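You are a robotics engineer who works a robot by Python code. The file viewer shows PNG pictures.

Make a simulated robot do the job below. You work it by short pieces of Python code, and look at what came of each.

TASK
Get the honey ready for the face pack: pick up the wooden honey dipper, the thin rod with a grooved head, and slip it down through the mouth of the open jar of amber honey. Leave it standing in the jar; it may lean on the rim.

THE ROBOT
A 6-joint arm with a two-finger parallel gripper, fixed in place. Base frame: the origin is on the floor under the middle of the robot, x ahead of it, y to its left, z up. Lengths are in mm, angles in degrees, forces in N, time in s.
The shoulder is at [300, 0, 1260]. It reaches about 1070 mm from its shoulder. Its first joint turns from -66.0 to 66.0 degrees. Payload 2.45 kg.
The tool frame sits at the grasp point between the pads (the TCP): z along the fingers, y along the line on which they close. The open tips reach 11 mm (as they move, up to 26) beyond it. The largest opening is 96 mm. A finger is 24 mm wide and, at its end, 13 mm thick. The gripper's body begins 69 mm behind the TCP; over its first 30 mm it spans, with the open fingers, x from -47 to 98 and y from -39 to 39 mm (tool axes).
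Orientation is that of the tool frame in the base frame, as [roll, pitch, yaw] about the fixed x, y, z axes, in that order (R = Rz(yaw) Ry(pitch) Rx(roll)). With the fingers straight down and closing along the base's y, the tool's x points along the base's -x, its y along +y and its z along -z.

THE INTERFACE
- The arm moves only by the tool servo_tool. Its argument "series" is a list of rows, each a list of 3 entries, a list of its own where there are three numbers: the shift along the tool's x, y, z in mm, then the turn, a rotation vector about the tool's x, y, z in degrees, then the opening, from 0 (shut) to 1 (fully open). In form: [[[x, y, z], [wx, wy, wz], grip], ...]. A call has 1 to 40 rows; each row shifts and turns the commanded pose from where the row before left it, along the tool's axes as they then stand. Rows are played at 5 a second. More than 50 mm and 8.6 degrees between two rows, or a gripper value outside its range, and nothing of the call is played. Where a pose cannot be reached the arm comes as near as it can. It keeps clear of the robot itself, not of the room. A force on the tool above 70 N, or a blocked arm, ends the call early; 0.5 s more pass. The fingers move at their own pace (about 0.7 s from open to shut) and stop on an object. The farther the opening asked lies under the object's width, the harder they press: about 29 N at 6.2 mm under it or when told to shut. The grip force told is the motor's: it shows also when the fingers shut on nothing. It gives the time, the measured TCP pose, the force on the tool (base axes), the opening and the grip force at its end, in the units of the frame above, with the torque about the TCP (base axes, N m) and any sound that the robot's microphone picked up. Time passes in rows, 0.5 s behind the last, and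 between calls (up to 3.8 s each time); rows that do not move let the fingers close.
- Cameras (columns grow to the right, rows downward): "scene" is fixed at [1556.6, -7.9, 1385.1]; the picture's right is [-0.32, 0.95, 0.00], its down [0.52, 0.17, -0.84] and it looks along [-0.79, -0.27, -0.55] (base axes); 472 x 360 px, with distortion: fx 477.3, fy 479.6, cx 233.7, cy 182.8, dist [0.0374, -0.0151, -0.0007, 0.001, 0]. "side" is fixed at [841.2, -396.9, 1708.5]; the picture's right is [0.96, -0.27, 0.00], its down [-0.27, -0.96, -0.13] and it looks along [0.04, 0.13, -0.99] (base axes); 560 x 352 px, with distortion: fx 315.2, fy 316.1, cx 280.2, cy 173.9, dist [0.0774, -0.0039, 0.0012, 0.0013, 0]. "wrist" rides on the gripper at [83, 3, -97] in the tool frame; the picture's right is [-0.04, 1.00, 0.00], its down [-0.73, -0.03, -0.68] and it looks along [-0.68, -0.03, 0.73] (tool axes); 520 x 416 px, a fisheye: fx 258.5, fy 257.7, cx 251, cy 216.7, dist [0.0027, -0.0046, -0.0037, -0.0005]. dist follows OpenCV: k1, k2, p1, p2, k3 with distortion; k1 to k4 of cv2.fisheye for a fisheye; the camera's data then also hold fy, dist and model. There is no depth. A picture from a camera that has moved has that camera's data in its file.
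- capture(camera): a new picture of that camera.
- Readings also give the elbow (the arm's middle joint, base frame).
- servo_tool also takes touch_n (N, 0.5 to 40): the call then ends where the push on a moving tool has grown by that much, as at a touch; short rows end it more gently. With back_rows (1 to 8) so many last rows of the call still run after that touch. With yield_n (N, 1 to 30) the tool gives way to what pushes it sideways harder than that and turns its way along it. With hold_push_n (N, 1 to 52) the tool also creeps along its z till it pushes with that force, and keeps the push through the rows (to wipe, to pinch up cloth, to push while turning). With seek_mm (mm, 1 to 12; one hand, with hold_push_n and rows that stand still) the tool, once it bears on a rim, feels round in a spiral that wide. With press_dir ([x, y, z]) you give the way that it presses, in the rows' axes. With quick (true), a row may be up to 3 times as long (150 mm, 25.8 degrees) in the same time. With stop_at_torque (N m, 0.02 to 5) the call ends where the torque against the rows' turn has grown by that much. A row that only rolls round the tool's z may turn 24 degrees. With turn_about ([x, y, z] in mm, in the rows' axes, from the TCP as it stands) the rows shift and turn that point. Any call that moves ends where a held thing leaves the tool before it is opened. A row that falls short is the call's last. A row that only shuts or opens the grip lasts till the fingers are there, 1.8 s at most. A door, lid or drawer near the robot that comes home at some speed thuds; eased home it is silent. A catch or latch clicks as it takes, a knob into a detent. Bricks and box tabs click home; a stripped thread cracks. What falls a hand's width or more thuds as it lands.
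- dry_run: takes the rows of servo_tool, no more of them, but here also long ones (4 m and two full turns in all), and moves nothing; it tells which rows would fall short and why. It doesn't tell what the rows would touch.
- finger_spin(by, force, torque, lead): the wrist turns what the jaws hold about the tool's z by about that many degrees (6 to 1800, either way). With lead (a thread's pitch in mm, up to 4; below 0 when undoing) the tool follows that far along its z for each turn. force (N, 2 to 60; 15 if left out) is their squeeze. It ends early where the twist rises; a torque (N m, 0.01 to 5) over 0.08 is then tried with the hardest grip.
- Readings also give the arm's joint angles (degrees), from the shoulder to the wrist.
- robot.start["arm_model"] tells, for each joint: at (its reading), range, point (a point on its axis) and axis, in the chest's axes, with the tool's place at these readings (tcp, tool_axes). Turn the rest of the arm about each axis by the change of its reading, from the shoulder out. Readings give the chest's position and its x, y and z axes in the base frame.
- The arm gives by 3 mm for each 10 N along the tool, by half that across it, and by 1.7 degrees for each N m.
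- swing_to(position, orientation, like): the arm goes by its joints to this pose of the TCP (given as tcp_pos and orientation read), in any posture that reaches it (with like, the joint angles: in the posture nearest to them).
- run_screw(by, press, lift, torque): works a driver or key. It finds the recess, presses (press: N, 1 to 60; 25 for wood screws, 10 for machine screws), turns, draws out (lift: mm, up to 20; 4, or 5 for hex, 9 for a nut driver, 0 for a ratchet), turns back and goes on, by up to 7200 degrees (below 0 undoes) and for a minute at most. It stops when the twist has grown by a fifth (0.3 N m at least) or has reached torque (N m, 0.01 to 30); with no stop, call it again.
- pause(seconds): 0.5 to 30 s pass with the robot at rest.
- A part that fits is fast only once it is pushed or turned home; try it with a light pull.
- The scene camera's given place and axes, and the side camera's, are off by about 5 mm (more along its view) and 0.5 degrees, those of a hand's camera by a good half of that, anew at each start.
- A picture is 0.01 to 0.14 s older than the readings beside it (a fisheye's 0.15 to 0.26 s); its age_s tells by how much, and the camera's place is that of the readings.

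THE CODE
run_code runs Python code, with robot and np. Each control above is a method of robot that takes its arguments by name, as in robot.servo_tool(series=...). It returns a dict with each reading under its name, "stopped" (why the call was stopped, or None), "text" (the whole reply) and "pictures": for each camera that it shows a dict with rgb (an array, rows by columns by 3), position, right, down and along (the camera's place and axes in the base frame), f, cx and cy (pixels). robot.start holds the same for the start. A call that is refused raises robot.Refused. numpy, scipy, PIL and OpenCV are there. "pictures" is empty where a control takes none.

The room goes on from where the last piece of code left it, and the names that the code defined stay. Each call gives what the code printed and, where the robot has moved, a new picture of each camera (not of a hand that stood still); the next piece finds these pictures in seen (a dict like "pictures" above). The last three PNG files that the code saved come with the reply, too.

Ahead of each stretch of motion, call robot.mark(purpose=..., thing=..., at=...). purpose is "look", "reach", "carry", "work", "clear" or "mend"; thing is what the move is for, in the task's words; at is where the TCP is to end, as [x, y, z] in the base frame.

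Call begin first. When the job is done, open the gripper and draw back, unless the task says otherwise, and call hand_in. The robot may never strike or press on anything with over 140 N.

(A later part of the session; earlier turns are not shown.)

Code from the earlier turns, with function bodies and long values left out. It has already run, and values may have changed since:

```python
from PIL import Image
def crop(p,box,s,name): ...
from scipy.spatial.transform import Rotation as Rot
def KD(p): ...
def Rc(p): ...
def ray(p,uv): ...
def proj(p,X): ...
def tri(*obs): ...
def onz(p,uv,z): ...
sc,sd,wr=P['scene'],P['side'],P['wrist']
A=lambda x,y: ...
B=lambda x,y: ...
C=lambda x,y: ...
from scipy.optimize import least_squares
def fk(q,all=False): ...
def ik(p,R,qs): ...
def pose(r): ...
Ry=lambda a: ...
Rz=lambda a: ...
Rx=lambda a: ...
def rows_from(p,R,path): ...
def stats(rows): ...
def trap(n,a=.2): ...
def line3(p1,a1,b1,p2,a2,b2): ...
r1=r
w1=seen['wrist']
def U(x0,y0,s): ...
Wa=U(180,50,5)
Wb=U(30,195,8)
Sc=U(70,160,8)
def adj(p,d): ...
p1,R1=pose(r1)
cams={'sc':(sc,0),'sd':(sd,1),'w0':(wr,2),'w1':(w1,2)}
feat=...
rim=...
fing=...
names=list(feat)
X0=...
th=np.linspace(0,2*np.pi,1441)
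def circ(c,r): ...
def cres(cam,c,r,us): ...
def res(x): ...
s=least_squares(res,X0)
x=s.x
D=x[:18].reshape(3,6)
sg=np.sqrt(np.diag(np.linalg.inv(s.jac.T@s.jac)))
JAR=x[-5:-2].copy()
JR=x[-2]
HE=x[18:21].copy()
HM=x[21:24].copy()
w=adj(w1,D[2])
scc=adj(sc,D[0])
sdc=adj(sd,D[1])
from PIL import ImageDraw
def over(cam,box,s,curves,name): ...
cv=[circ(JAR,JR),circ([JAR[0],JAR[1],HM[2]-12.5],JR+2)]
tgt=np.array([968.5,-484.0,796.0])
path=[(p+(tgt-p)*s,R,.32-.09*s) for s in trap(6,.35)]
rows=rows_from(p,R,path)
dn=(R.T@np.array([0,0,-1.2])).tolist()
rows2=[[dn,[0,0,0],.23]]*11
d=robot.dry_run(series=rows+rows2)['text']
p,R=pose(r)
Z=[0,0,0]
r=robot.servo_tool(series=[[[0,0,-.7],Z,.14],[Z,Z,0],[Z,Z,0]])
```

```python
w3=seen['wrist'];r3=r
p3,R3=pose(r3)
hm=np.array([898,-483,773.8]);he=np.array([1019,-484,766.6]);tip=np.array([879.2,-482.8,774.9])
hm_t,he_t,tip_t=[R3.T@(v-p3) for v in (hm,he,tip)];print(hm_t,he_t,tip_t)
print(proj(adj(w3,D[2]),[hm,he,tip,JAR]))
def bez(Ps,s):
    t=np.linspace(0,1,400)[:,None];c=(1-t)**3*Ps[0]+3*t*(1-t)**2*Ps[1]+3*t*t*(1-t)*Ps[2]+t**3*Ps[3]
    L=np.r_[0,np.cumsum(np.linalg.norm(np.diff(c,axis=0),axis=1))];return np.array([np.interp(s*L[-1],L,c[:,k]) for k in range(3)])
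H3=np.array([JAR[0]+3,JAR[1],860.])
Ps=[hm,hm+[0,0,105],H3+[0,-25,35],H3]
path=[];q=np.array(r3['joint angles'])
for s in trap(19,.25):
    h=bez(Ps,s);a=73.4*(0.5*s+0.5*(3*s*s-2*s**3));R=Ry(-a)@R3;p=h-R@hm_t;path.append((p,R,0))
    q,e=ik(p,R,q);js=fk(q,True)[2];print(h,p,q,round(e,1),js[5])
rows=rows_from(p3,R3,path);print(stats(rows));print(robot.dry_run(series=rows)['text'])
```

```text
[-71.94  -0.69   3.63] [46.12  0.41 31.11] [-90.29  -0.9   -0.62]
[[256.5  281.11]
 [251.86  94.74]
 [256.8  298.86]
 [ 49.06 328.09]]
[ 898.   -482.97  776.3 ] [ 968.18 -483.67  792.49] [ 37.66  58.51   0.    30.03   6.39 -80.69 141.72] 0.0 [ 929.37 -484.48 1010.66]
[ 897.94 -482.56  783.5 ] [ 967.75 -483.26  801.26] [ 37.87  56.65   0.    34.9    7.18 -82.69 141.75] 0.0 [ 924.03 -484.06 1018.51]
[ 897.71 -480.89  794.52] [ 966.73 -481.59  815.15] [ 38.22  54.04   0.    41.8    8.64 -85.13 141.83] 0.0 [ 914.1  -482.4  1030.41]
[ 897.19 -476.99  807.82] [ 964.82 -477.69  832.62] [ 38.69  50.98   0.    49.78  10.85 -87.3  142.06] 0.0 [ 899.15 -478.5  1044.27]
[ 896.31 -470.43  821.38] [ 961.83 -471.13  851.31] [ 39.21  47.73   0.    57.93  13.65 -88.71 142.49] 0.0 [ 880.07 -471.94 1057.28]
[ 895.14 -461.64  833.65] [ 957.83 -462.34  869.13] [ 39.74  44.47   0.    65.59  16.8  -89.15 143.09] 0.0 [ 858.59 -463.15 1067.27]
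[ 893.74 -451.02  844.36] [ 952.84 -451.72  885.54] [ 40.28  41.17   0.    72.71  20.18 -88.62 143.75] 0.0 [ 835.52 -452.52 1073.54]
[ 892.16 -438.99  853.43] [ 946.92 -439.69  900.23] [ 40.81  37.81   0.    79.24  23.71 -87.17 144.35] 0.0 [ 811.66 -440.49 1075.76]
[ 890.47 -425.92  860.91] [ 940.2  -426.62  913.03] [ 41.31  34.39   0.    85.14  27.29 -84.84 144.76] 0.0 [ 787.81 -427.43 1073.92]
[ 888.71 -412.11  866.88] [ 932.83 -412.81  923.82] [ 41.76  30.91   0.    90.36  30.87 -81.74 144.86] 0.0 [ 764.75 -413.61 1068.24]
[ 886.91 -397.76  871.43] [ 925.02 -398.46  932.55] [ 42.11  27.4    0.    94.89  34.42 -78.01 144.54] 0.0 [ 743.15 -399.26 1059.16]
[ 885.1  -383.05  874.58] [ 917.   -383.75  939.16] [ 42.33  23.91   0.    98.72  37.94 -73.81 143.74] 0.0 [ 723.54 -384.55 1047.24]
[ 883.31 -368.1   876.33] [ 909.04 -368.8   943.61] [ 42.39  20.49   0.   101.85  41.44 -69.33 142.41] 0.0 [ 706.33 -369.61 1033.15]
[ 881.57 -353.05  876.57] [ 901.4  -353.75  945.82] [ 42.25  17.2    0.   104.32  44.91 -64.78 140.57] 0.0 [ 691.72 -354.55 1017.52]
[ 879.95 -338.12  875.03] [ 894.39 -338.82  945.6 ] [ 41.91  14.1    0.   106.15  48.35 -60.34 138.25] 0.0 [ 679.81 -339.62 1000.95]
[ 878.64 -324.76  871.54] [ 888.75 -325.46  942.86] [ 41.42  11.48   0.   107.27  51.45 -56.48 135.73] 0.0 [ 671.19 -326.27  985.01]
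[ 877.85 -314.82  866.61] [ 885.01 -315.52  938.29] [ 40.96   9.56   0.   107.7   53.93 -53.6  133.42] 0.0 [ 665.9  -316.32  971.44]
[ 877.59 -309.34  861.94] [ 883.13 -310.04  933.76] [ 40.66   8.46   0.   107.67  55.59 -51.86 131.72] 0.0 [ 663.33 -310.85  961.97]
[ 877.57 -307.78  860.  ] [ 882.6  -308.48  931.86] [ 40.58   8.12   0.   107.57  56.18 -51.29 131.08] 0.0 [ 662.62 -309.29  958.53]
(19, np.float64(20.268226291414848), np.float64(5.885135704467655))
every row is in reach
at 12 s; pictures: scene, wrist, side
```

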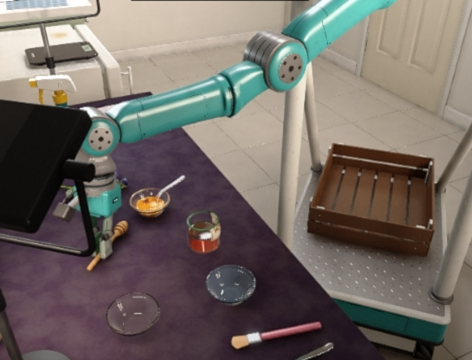

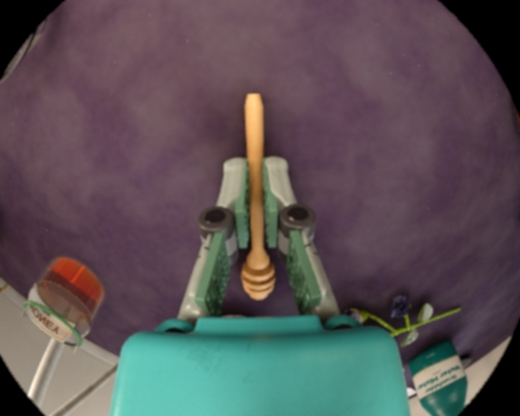

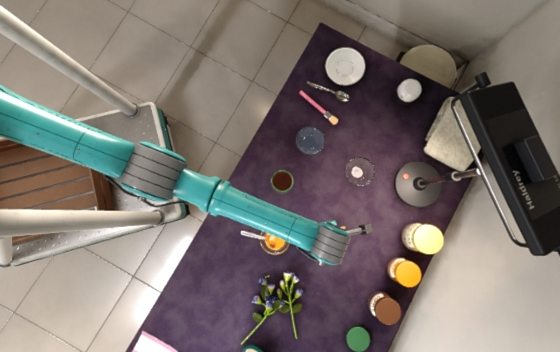

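```python
robot.mark(purpose="carry",thing="wooden honey dipper",at=path[-1][0].round(1).tolist())
r=robot.servo_tool(series=rows);print(r['text']);r4=r
```

```text
time: 16.7
tcp_pos: [881.0, -307.2, 931.0]
orientation: [-179.5, -83.1, -0.5]
force: [0.6, 0.4, -1.0]
moment: [0.01, -0.03, 0.01]
finger_gap: 8.4
grip_force: 28.2
joint angles: [40.5, 7.6, 0.0, 108.1, 56.0, -51.0, 131.2]
elbow: [376.5, -64.6, 823.8]
joints allow a turn about the tool's z of: [40.0, -300.0]
chest position: [303.5, 0.0, 1259.3]
chest axes: [[1.0, 0.0, -0.0017], [0.0, 1.0, 0.0003], [0.0017, -0.0003, 1.0]]
at 17 s; pictures: scene, wrist, side
```

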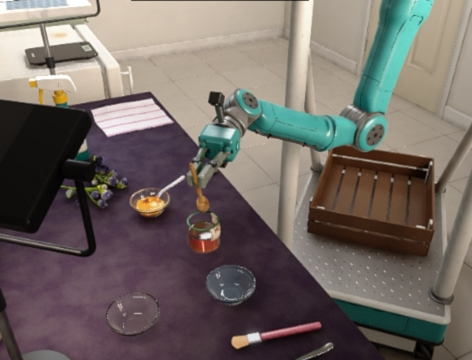

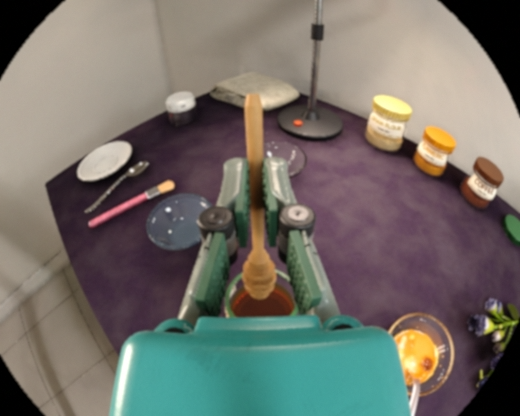

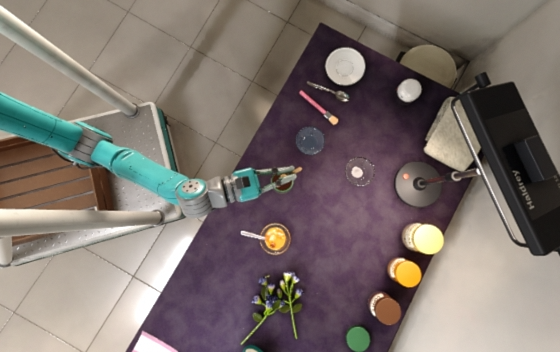

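```python
S4=seen;p4,R4=pose(r4)
def show(S,r):
    p,R=pose(r);dp=np.array([p+R@v for v in (tip_t,hm_t,he_t)]);print(dp,JAR)
    cv=[circ(JAR,JR),dp,circ(dp[1],12.3)]
    over(adj(S['wrist'],D[2]),(200,220,320,330),7,cv,'a.png');over(adj(S['scene'],D[0]),(160,145,250,265),8,cv,'b.png');over(adj(S['side'],D[1]),(245,150,325,210),10,cv,'c.png')
show(S4,r4)
```

```text
[[ 869.54 -306.2   841.44]
 [ 875.96 -306.44  859.15]
 [ 917.43 -307.65  973.04]] [ 874.57 -307.78  820.33]
at 17 s; pictures: a.png, b.png, c.png
```

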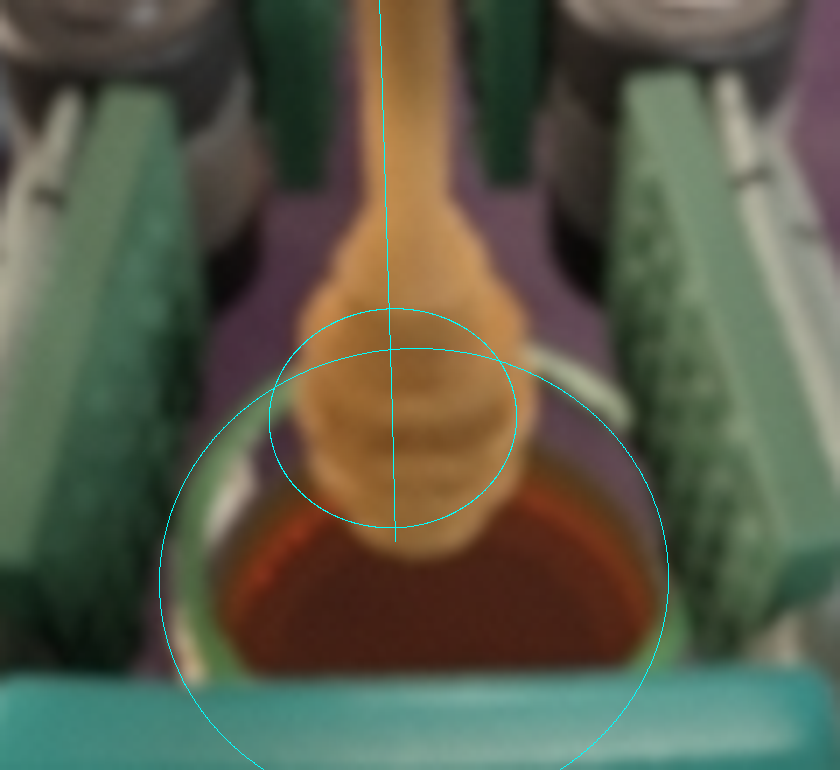

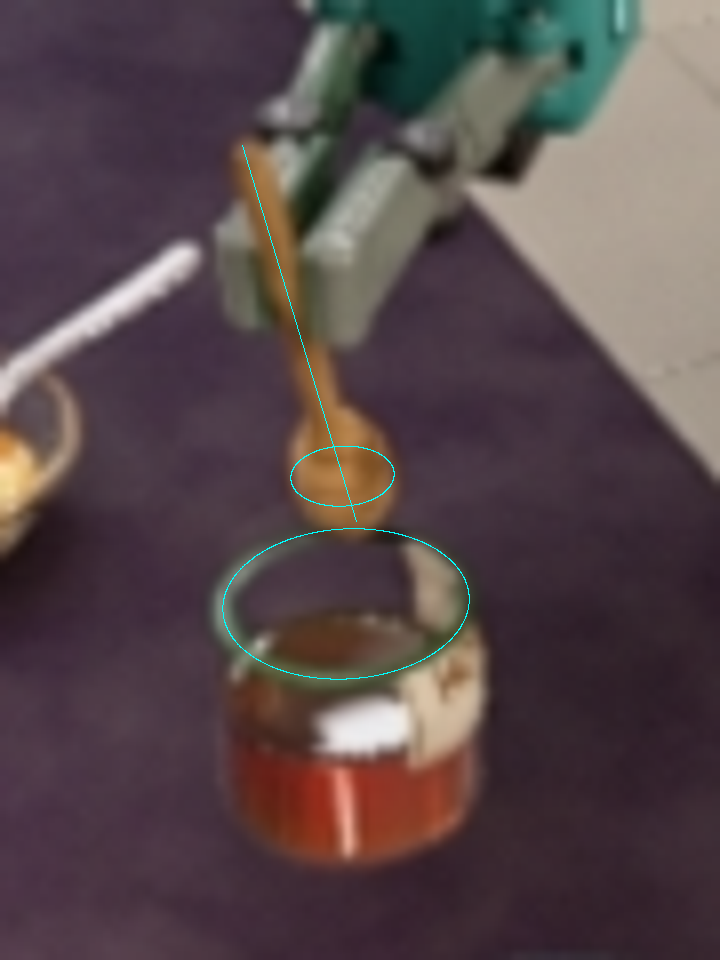

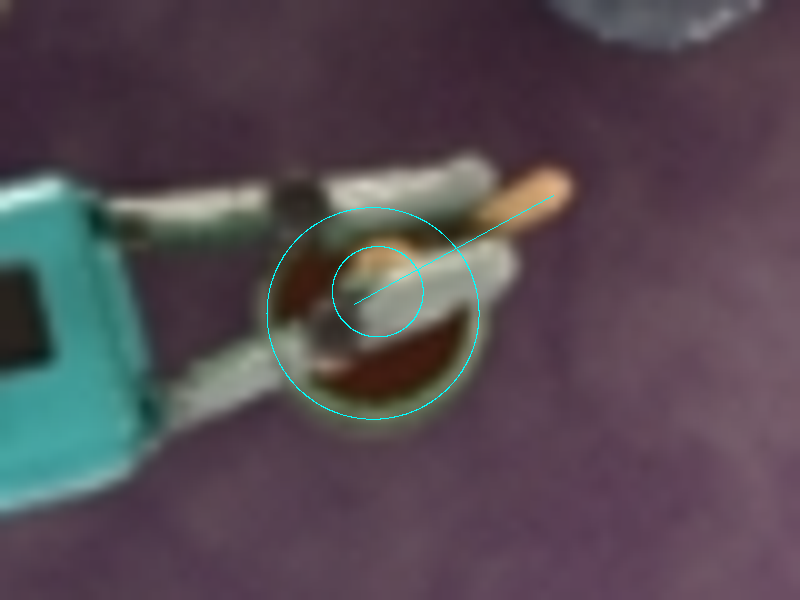

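```python
h0=p4+R4@hm_t
h1=np.array([JAR[0]+7.5,JAR[1]+.3,794.])
path=[]
for k in range(1,14):
    s=k/13;h=h0+(h1-h0)*np.array([s**1.5,s,s]);path.append((h-R4@hm_t,R4,0))
for k in range(1,12): path.append((h1-[0,0,1.4*k]-R4@hm_t,R4,0))
rows=rows_from(p4,R4,path)
d=robot.dry_run(series=rows)['text'];print(d)
if 'every row' in d:
    robot.mark(purpose="carry",thing="wooden honey dipper",at=path[-5][0].round(1).tolist())
    r=robot.servo_tool(series=rows,touch_n=2.5);print(r['text']);r5=r
    p,R=pose(r);print([p+R@v for v in (tip_t,hm_t,he_t)])
```

```text
every row is in reach
time: 21.6
tcp_pos: [887.4, -310.1, 854.2]
orientation: [-178.9, -83.0, -1.2]
force: [-1.7, 0.2, 2.1]
moment: [0.05, 0.1, 0.0]
finger_gap: 8.4
grip_force: 29.3
joint angles: [40.2, 6.0, 0.0, 98.9, 64.0, -45.5, 119.1]
elbow: [365.5, -55.8, 821.8]
joints allow a turn about the tool's z of: [50.0, -290.0]
chest position: [302.9, 0.2, 1259.4]
chest axes: [[1.0, 0.0, -0.0016], [0.0, 1.0, 0.0002], [0.0016, -0.0002, 1.0]]
stopped in row 22: the force on the tool changed by as much as was asked; the commanded pose now lies on the row's line, as far along as the tool got
[array([ 875.79, -308.97,  764.66]), array([ 882.24, -309.23,  782.35]), array([ 923.9 , -310.68,  896.18])]
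at 22 s; pictures: scene, wrist, side
```

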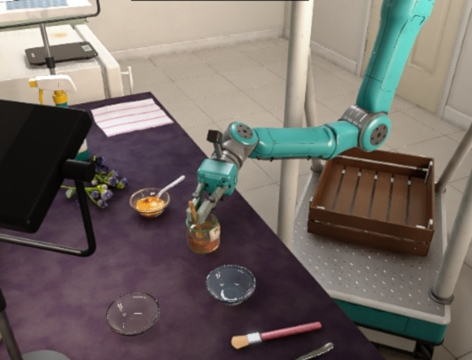

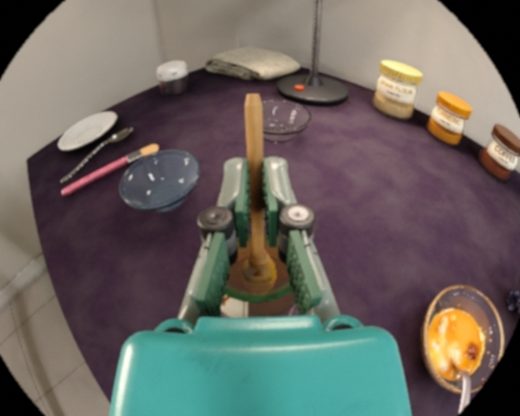

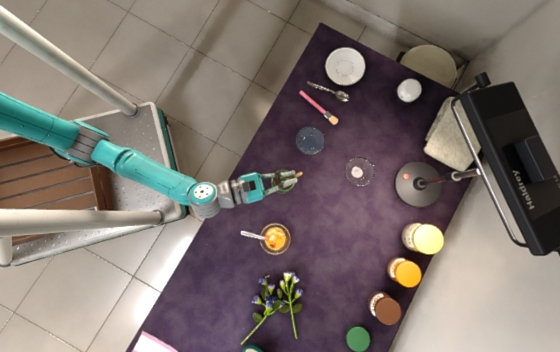

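```python
S5=seen;show(S5,r5)
```

```text
[[ 875.79 -308.97  764.66]
 [ 882.24 -309.23  782.35]
 [ 923.9  -310.68  896.18]] [ 874.57 -307.78  820.33]
at 22 s; pictures: a.png, b.png, c.png
```

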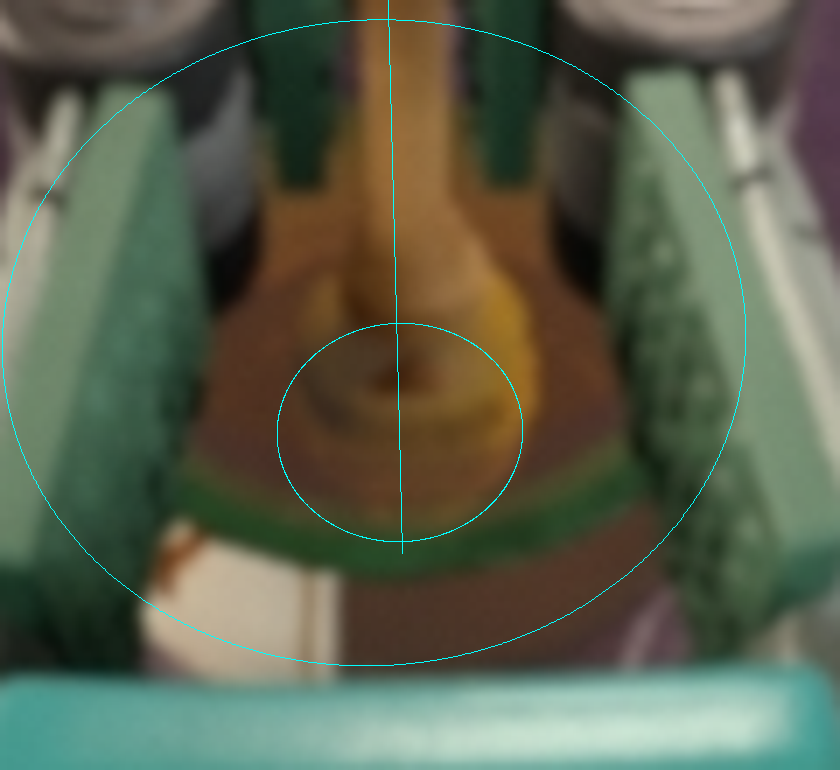

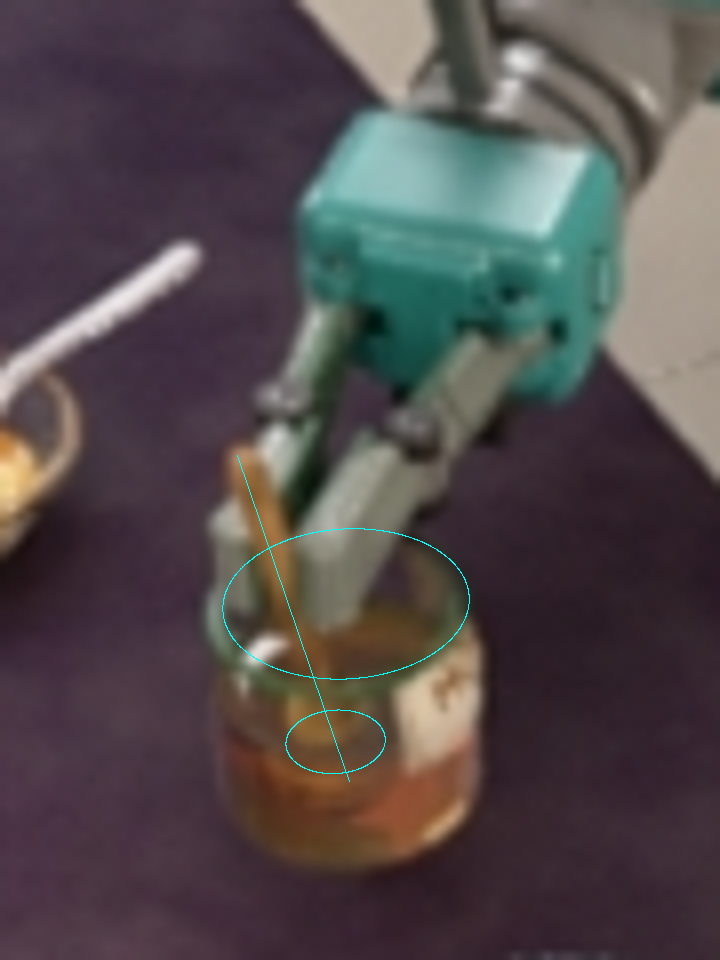

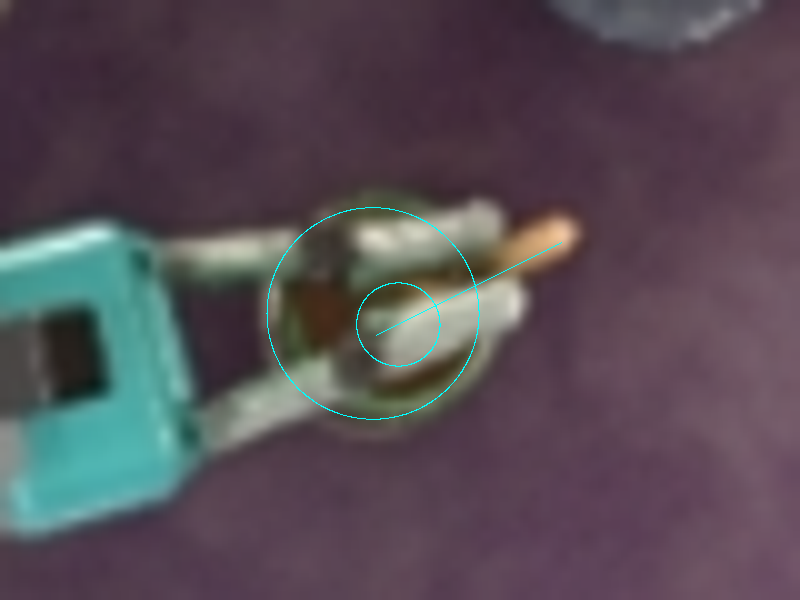

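```python
def pair(ps,box,s,name):
    ims=[Image.fromarray(p['rgb']).crop(box) for p in ps];w_,h_=ims[0].width*s,ims[0].height*s
    o=Image.new('RGB',(w_*len(ims),h_))
    for i,im in enumerate(ims): o.paste(im.resize((w_,h_),Image.BICUBIC).point(lambda v:min(255,int(255*(v/255)**.75))),(i*w_,0))
    o.save(name)
pair([S4['scene'],S5['scene']],(178,200,228,262),12,'a.png')
pair([S4['side'],S5['side']],(262,162,308,202),13,'b.png')
pair([S5['wrist']],(180,170,340,330),6,'c.png')
```

```text
at 22 s; pictures: a.png, b.png, c.png
```

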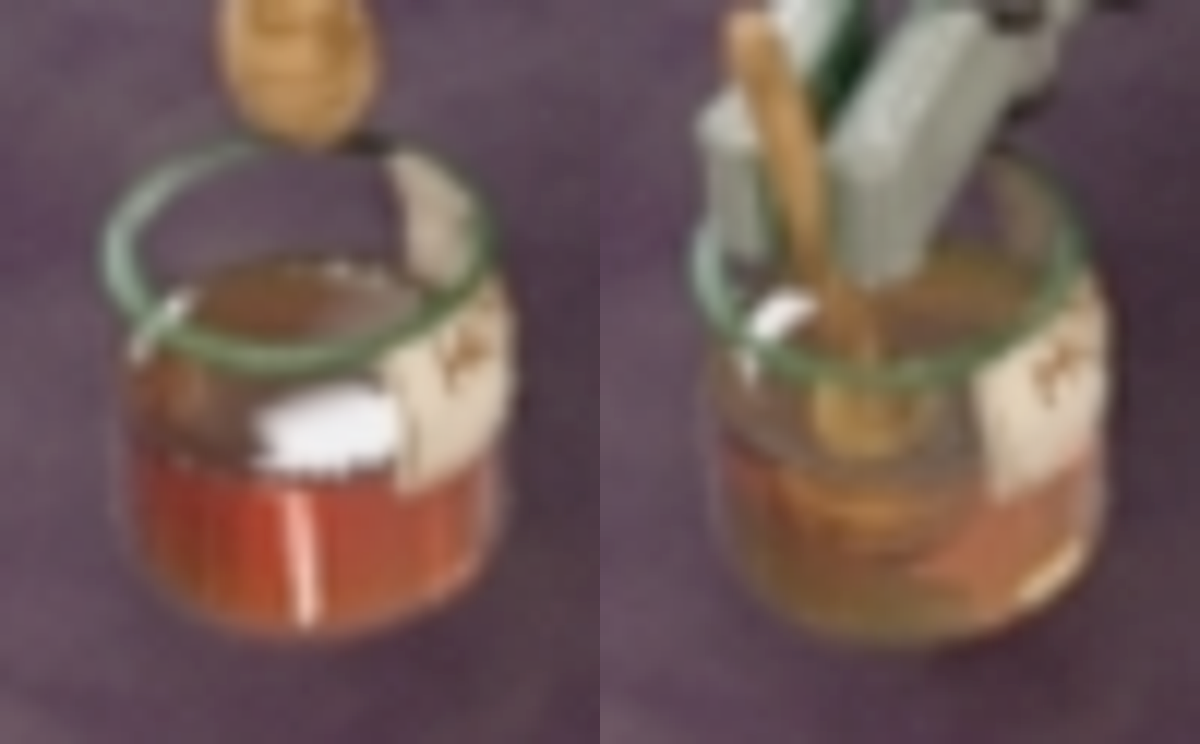

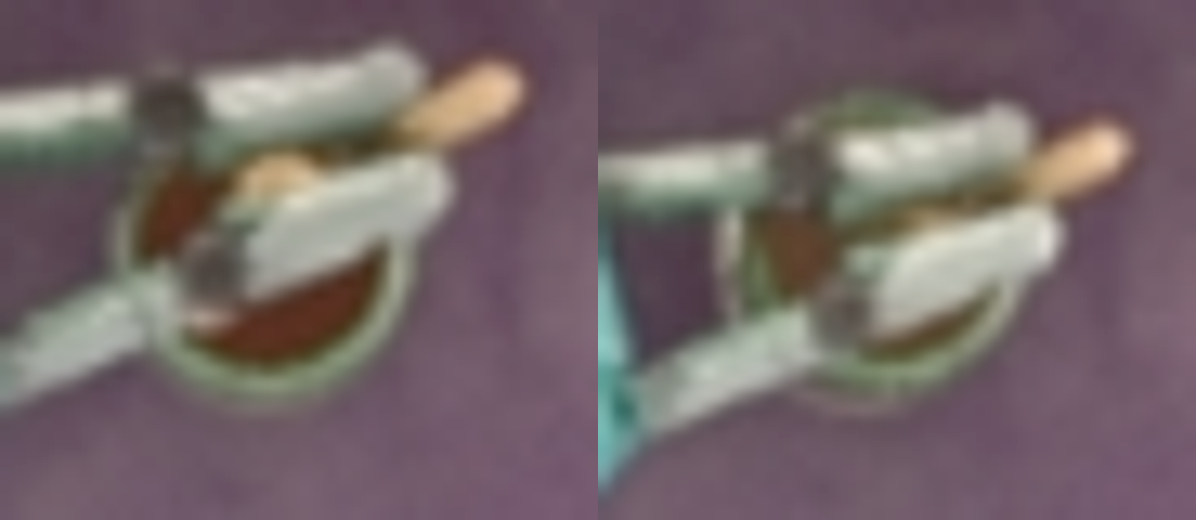

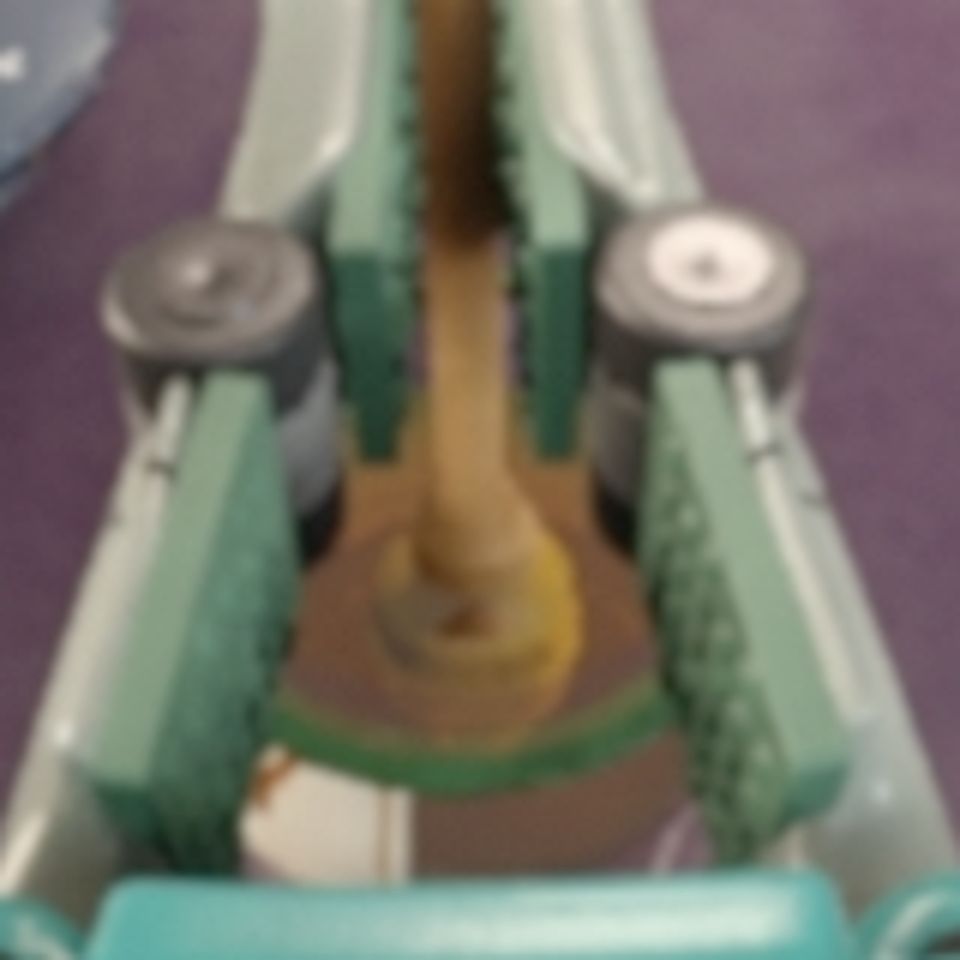

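```python
rp=robot.pause(seconds=1.0);print(rp['text'])
Sa=U(178,200,12);Sb=U(262,162,13);Wc=U(180,170,6)
obs=[(adj(S5['scene'],D[0]),[Sa(x-600,y) for x,y in [(703,265),(720,320),(790,365),(880,378),(980,355),(1050,310),(1078,250),(1055,195),(1000,160)]],.5),
(adj(S5['side'],D[1]),[Sb(x-598,y) for x,y in [(750,240),(830,110),(890,98),(940,110),(1020,280),(970,350),(890,378)]],.5),
(adj(S5['wrist'],D[2]),[Wc(*u) for u in [(280,715),(350,755),(450,775),(560,755),(660,700)]],1)]
def c3(c,r,a,b): return np.array(c)+r*np.stack([np.cos(th),np.sin(th),0*th],1)@(Ry(a)@Rx(b)).T
def rs(x,obs):
    o=[]
    for cam,us,sg in obs:
        uv=proj(cam,c3(x[:3],30.3,x[3],x[4]))
        for u in us:
            i=np.argmin(np.linalg.norm(uv[:-1]-u,axis=1));t=uv[i+1]-uv[i];t/=np.linalg.norm(t);d=np.array(u)-uv[i];o.append((t[0]*d[1]-t[1]*d[0])/sg)
    return np.array(o)
s=least_squares(rs,np.r_[JAR,0,0],args=(obs,));print(s.x,s.cost)
obs0=[(adj(S4['scene'],D[0]),[Sa(x,y) for x,y in [(112,255),(135,310),(200,347),(280,360),(380,345),(455,300),(487,235),(455,180),(380,148),(250,150),(160,190)]],.5),
(adj(S4['side'],D[1]),[Sb(x,y) for x,y in [(122,240),(140,180),(170,345),(260,385),(350,350),(403,260)]],.5),
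(adj(S4['wrist'],D[2]),[U(200,220,7)(*u) for u in [(190,570),(205,480),(275,395),(545,360),(620,410),(670,640),(220,660)]],1)]
s=least_squares(rs,np.r_[JAR,0,0],args=(obs0,));print(s.x,s.cost)
```

```text
time: 22.9
tcp_pos: [887.5, -310.2, 854.2]
orientation: [-179.4, -83.0, -0.6]
force: [-1.2, 0.0, 1.7]
mean force: [-1.13, 0.25, 1.52]
moment: [0.03, 0.03, 0.01]
finger_gap: 8.4
grip_force: 29.1
joint angles: [40.2, 6.0, 0.0, 98.9, 64.1, -45.4, 118.9]
elbow: [367.1, -57.7, 822.5]
chest position: [302.9, 0.2, 1259.4]
chest axes: [[1.0, 0.0, -0.0016], [0.0, 1.0, 0.0003], [0.0016, -0.0003, 1.0]]
[ 882.39 -307.44  823.35    2.55    3.97] 11.21384080587517
[ 875.   -309.53  819.37   -1.88    0.54] 27.15727700656877
at 23 s; pictures: scene, wrist, side
```

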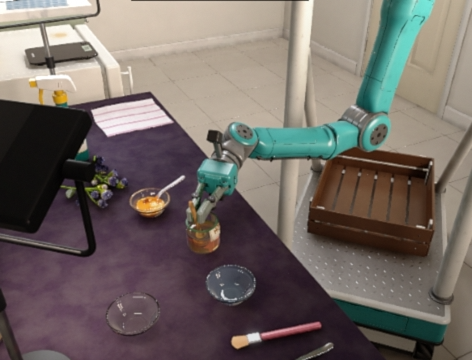

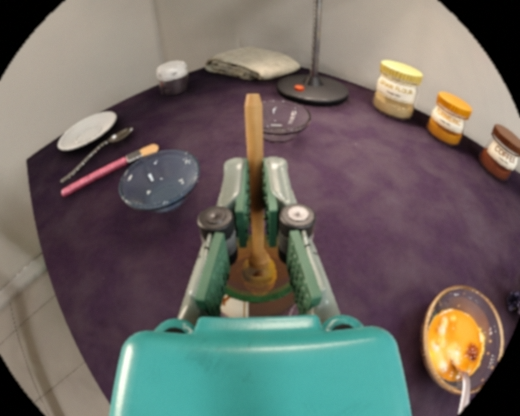

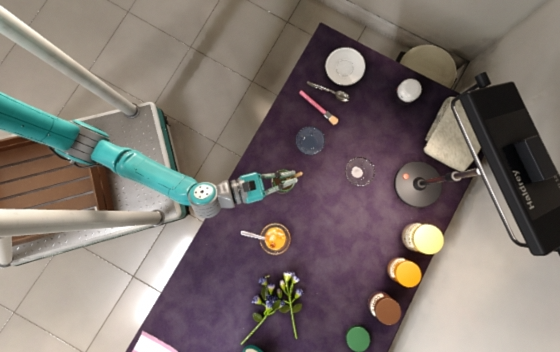

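```python
p,R=pose(rp)
tg=p+[-6,.8,0]
robot.mark(purpose="mend",thing="jar of honey",at=tg.round(1).tolist())
r=robot.servo_tool(series=rows_from(p,R,[(p+(tg-p)*k/4,R,0) for k in range(1,5)]));print(r['text']);r6=r
S6={c:robot.capture(camera=c)['pictures'][c] for c in('scene','side','wrist')}
pair([S4['scene'],S6['scene']],(178,200,228,262),12,'a.png')
pair([S4['side'],S6['side']],(262,162,308,202),13,'b.png')
pair([S6['wrist']],(180,170,340,330),6,'c.png')
```

```text
time: 24.1
tcp_pos: [882.0, -306.9, 855.5]
orientation: [-179.5, -83.1, -0.5]
force: [-0.3, 0.3, 0.9]
moment: [0.0, 0.02, 0.01]
finger_gap: 8.4
grip_force: 28.7
joint angles: [40.5, 5.3, 0.0, 99.9, 64.2, -45.7, 119.0]
elbow: [361.2, -52.7, 820.6]
joints allow a turn about the tool's z of: [50.0, -290.0]
chest position: [303.0, 0.2, 1259.4]
chest axes: [[1.0, 0.0, -0.0017], [0.0, 1.0, 0.0003], [0.0017, -0.0003, 1.0]]
at 24 s; pictures: scene, wrist, side, a.png, b.png, c.png
```

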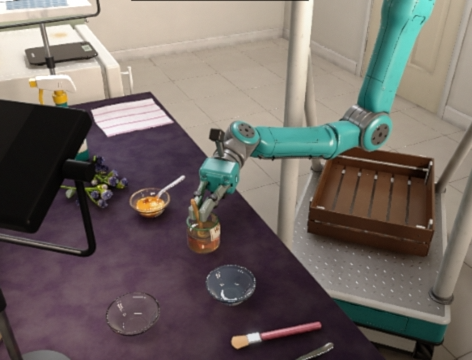

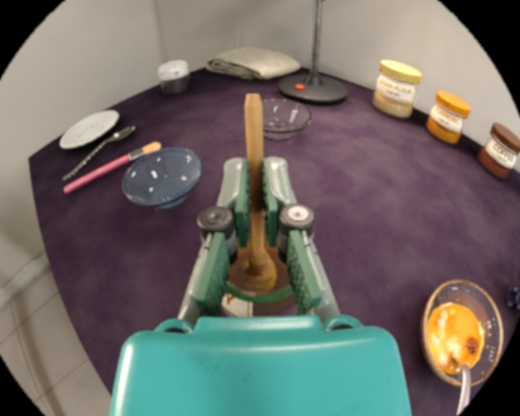

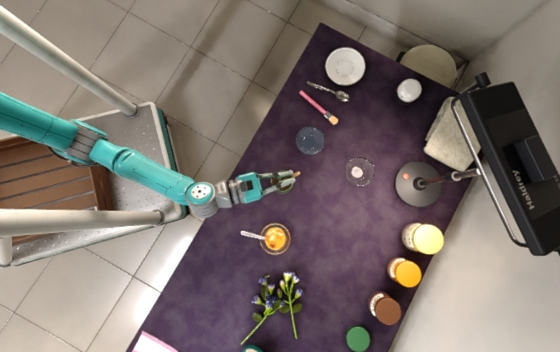

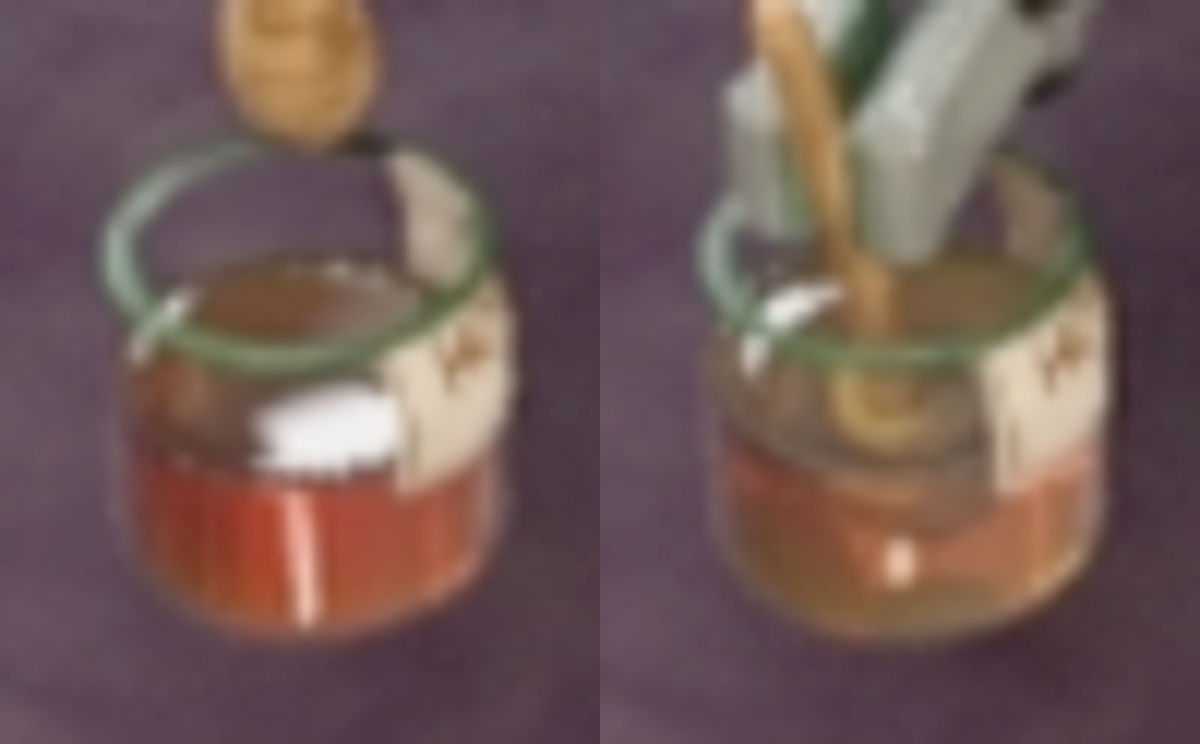

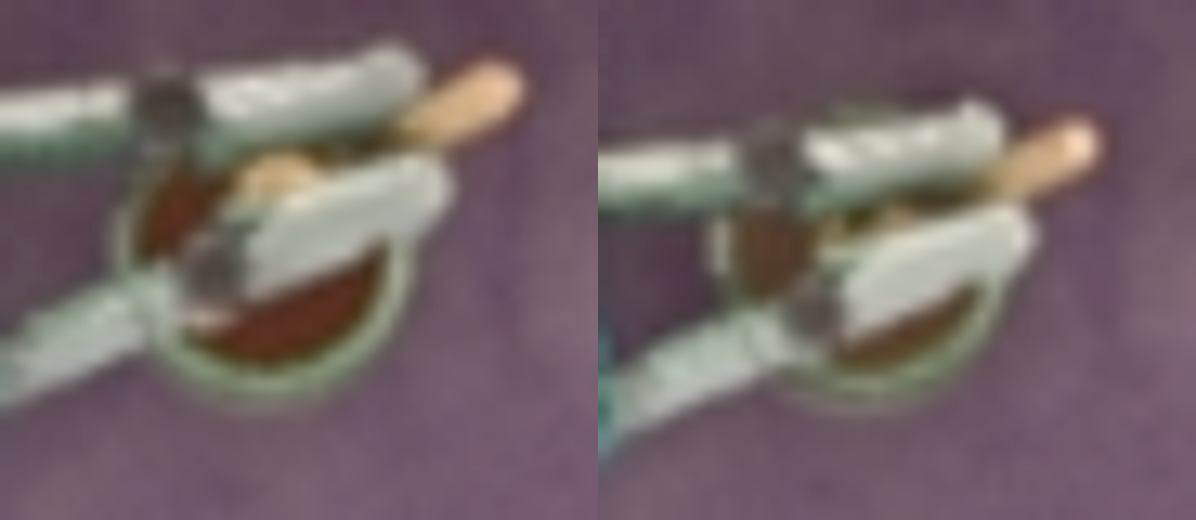

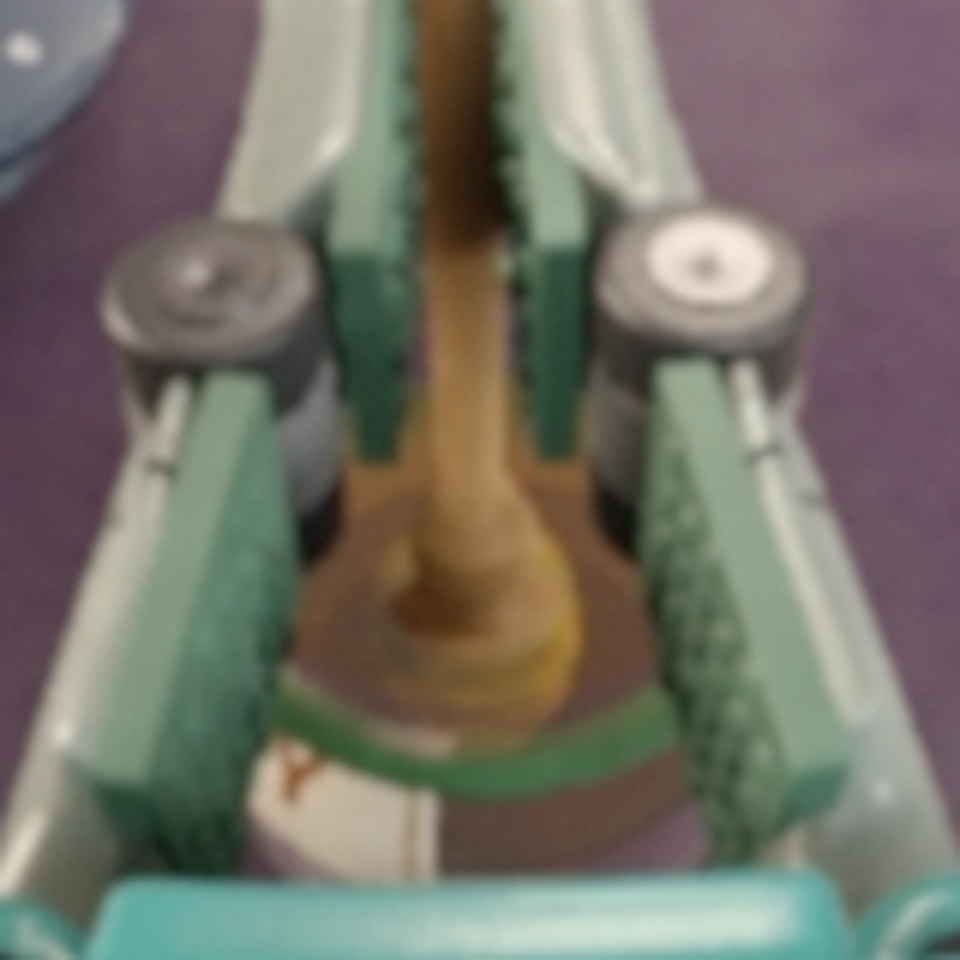

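```python
p,R=pose(r6)
end=p+np.array([-85,0,70.])
Ps=[p,p-45*R[:,2],end+[12,0,-35],end]
path=[(p,R,.14),(p,R,.25),(p,R,.4)]+[(bez(Ps,s),R,min(1,.5+.8*s)) for s in trap(8,.35)]
rows=rows_from(p,R,path)
d=robot.dry_run(series=rows)['text'];print(d)
if 'every row' in d:
    robot.mark(purpose="clear",thing="wooden honey dipper",at=end.round(1).tolist())
    r=robot.servo_tool(series=rows);print(r['text']);r7=r
    S7={c:robot.capture(camera=c)['pictures'][c] for c in('scene','side','wrist')}
    pair([sc,S7['scene']],(170,190,235,262),9,'a.png')
    pair([sd,S7['side']],(260,155,320,205),10,'b.png')
    pair([S7['wrist']],(180,110,340,290),5,'c.png')
```

```text
every row is in reach
time: 28.0
tcp_pos: [797.7, -309.3, 926.2]
orientation: [178.8, -83.3, 1.4]
force: [0.0, 0.1, 1.3]
moment: [-0.03, 0.0, 0.04]
finger_gap: 96.2
grip_force: 0.0
joint angles: [48.4, 0.2, 0.0, 116.3, 61.9, -57.5, 127.2]
elbow: [329.7, -31.0, 817.4]
joints allow a turn about the tool's z of: [40.0, -300.0]
chest position: [302.9, 0.2, 1259.4]
chest axes: [[1.0, 0.0, -0.0016], [0.0, 1.0, 0.0002], [0.0016, -0.0002, 1.0]]
at 28 s; pictures: scene, wrist, side, a.png, b.png, c.png
```

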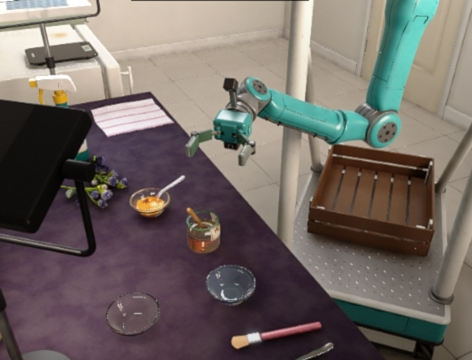

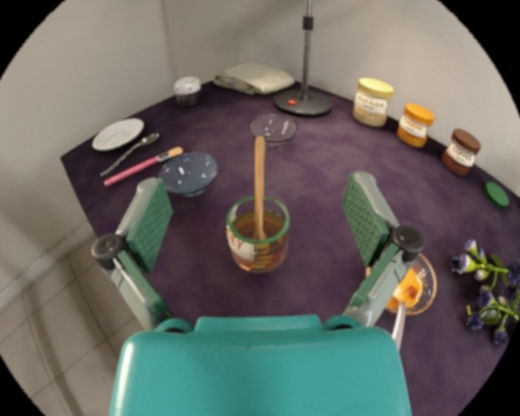

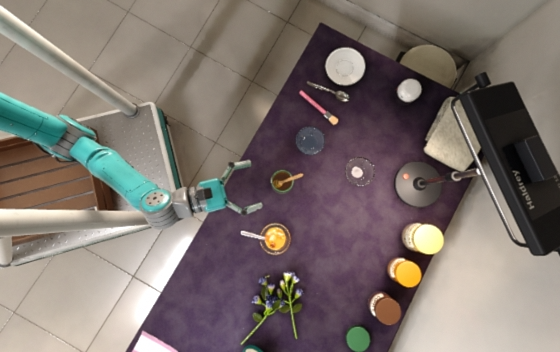

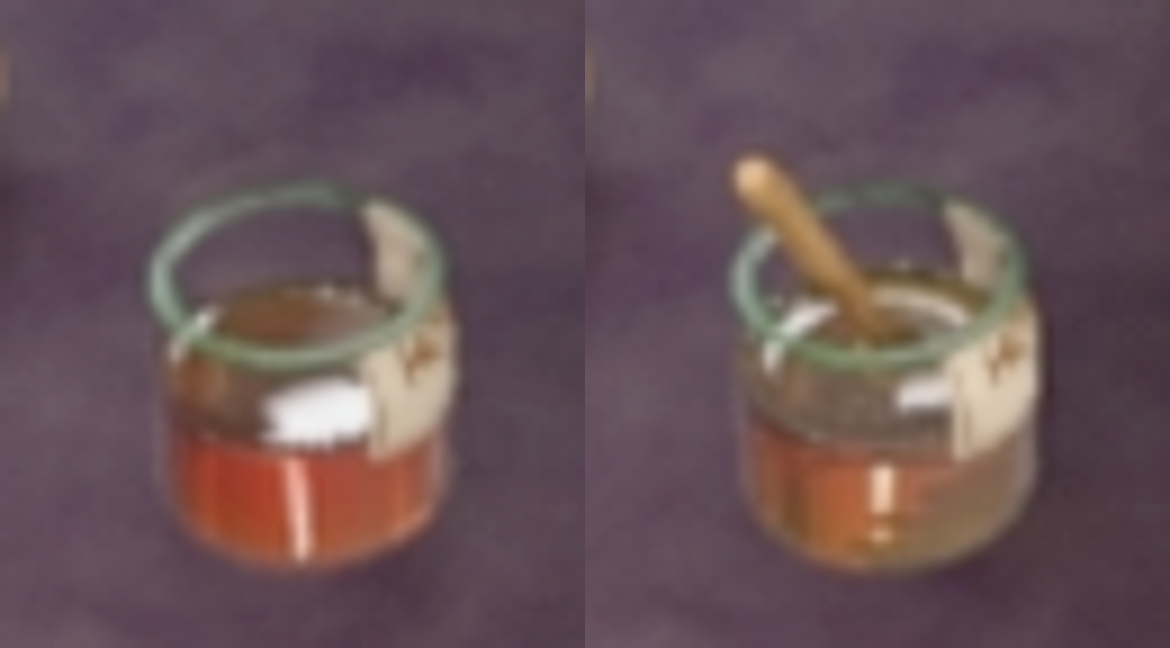

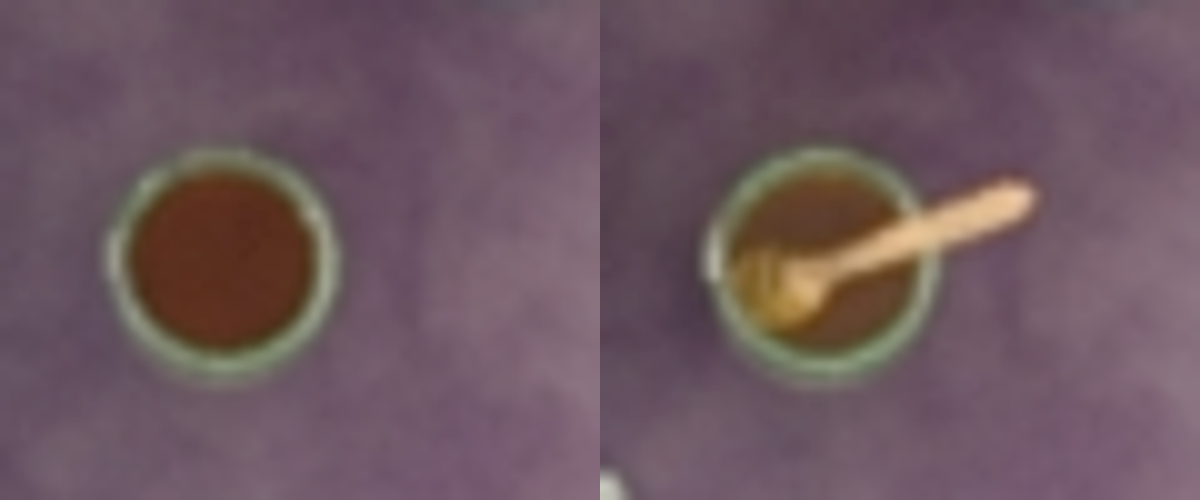

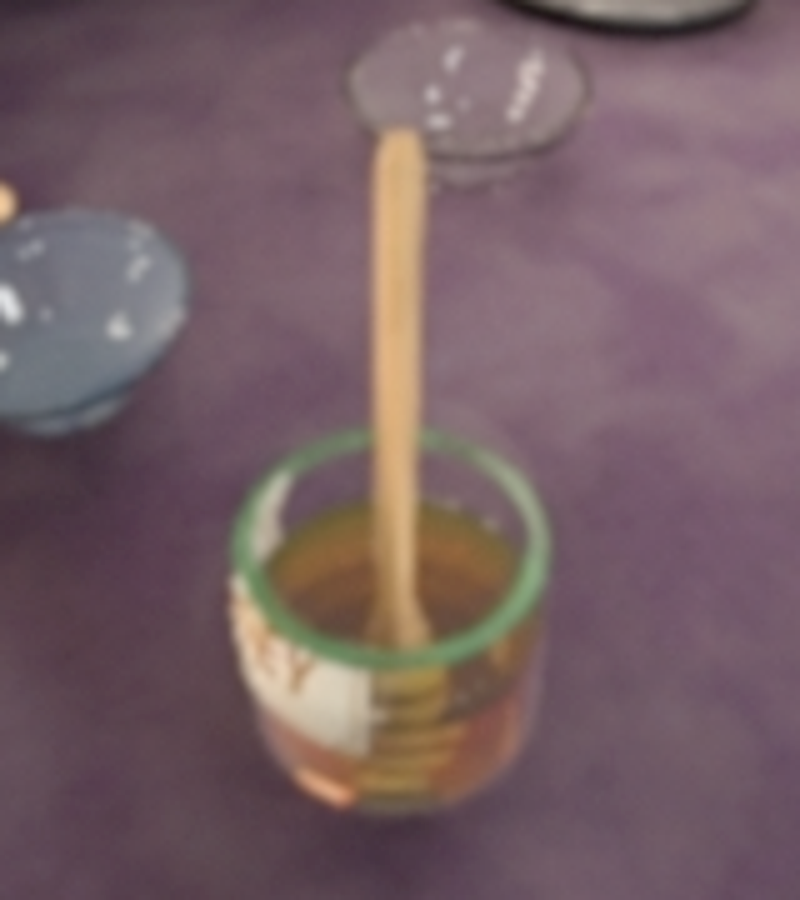

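```python
a_,b_,c_=U(170,190,9),U(260,155,10),U(180,110,5)
cs=[adj(S7[k],D[i]) for i,k in enumerate(('scene','side','wrist'))]
e=tri((cs[0],a_(750-585,175)),(cs[1],b_(1030-600,197)),(cs[2],c_(400,133)));h=tri((cs[1],b_(775-600,288)),(cs[2],c_(403,725)))
v=e[0]-h[0];print(e,h,np.linalg.norm(v),'lean',np.degrees(np.arccos(v[2]/np.linalg.norm(v))))
print(robot.pause(seconds=2)['text'])
S8={c:robot.capture(camera=c)['pictures'][c] for c in('scene','side','wrist')}
pair([S7['wrist'],S8['wrist']],(205,120,315,290),5,'a.png')
pair([sd,S8['side']],(200,20,480,352),2,'b.png')
```

```text
(array([ 929.66, -312.39,  883.75]), [0.7, 0.5, 1.1]) (array([ 860.  , -309.18,  781.55]), [2.0, 2.0]) 123.71912936500364 lean 34.30627296140249
time: 30.0
tcp_pos: [797.9, -309.3, 925.8]
orientation: [179.0, -83.3, 1.1]
force: [0.6, 0.5, -0.1]
mean force: [0.07, 0.08, 0.04]
moment: [-0.02, -0.01, 0.0]
finger_gap: 96.2
grip_force: 0.1
joint angles: [48.3, 0.2, 0.0, 116.2, 62.0, -57.5, 127.1]
elbow: [329.7, -31.0, 817.4]
chest position: [302.9, 0.2, 1259.4]
chest axes: [[1.0, 0.0, -0.0016], [0.0, 1.0, 0.0002], [0.0016, -0.0002, 1.0]]
at 30 s; pictures: scene, wrist, side, a.png, b.png
```

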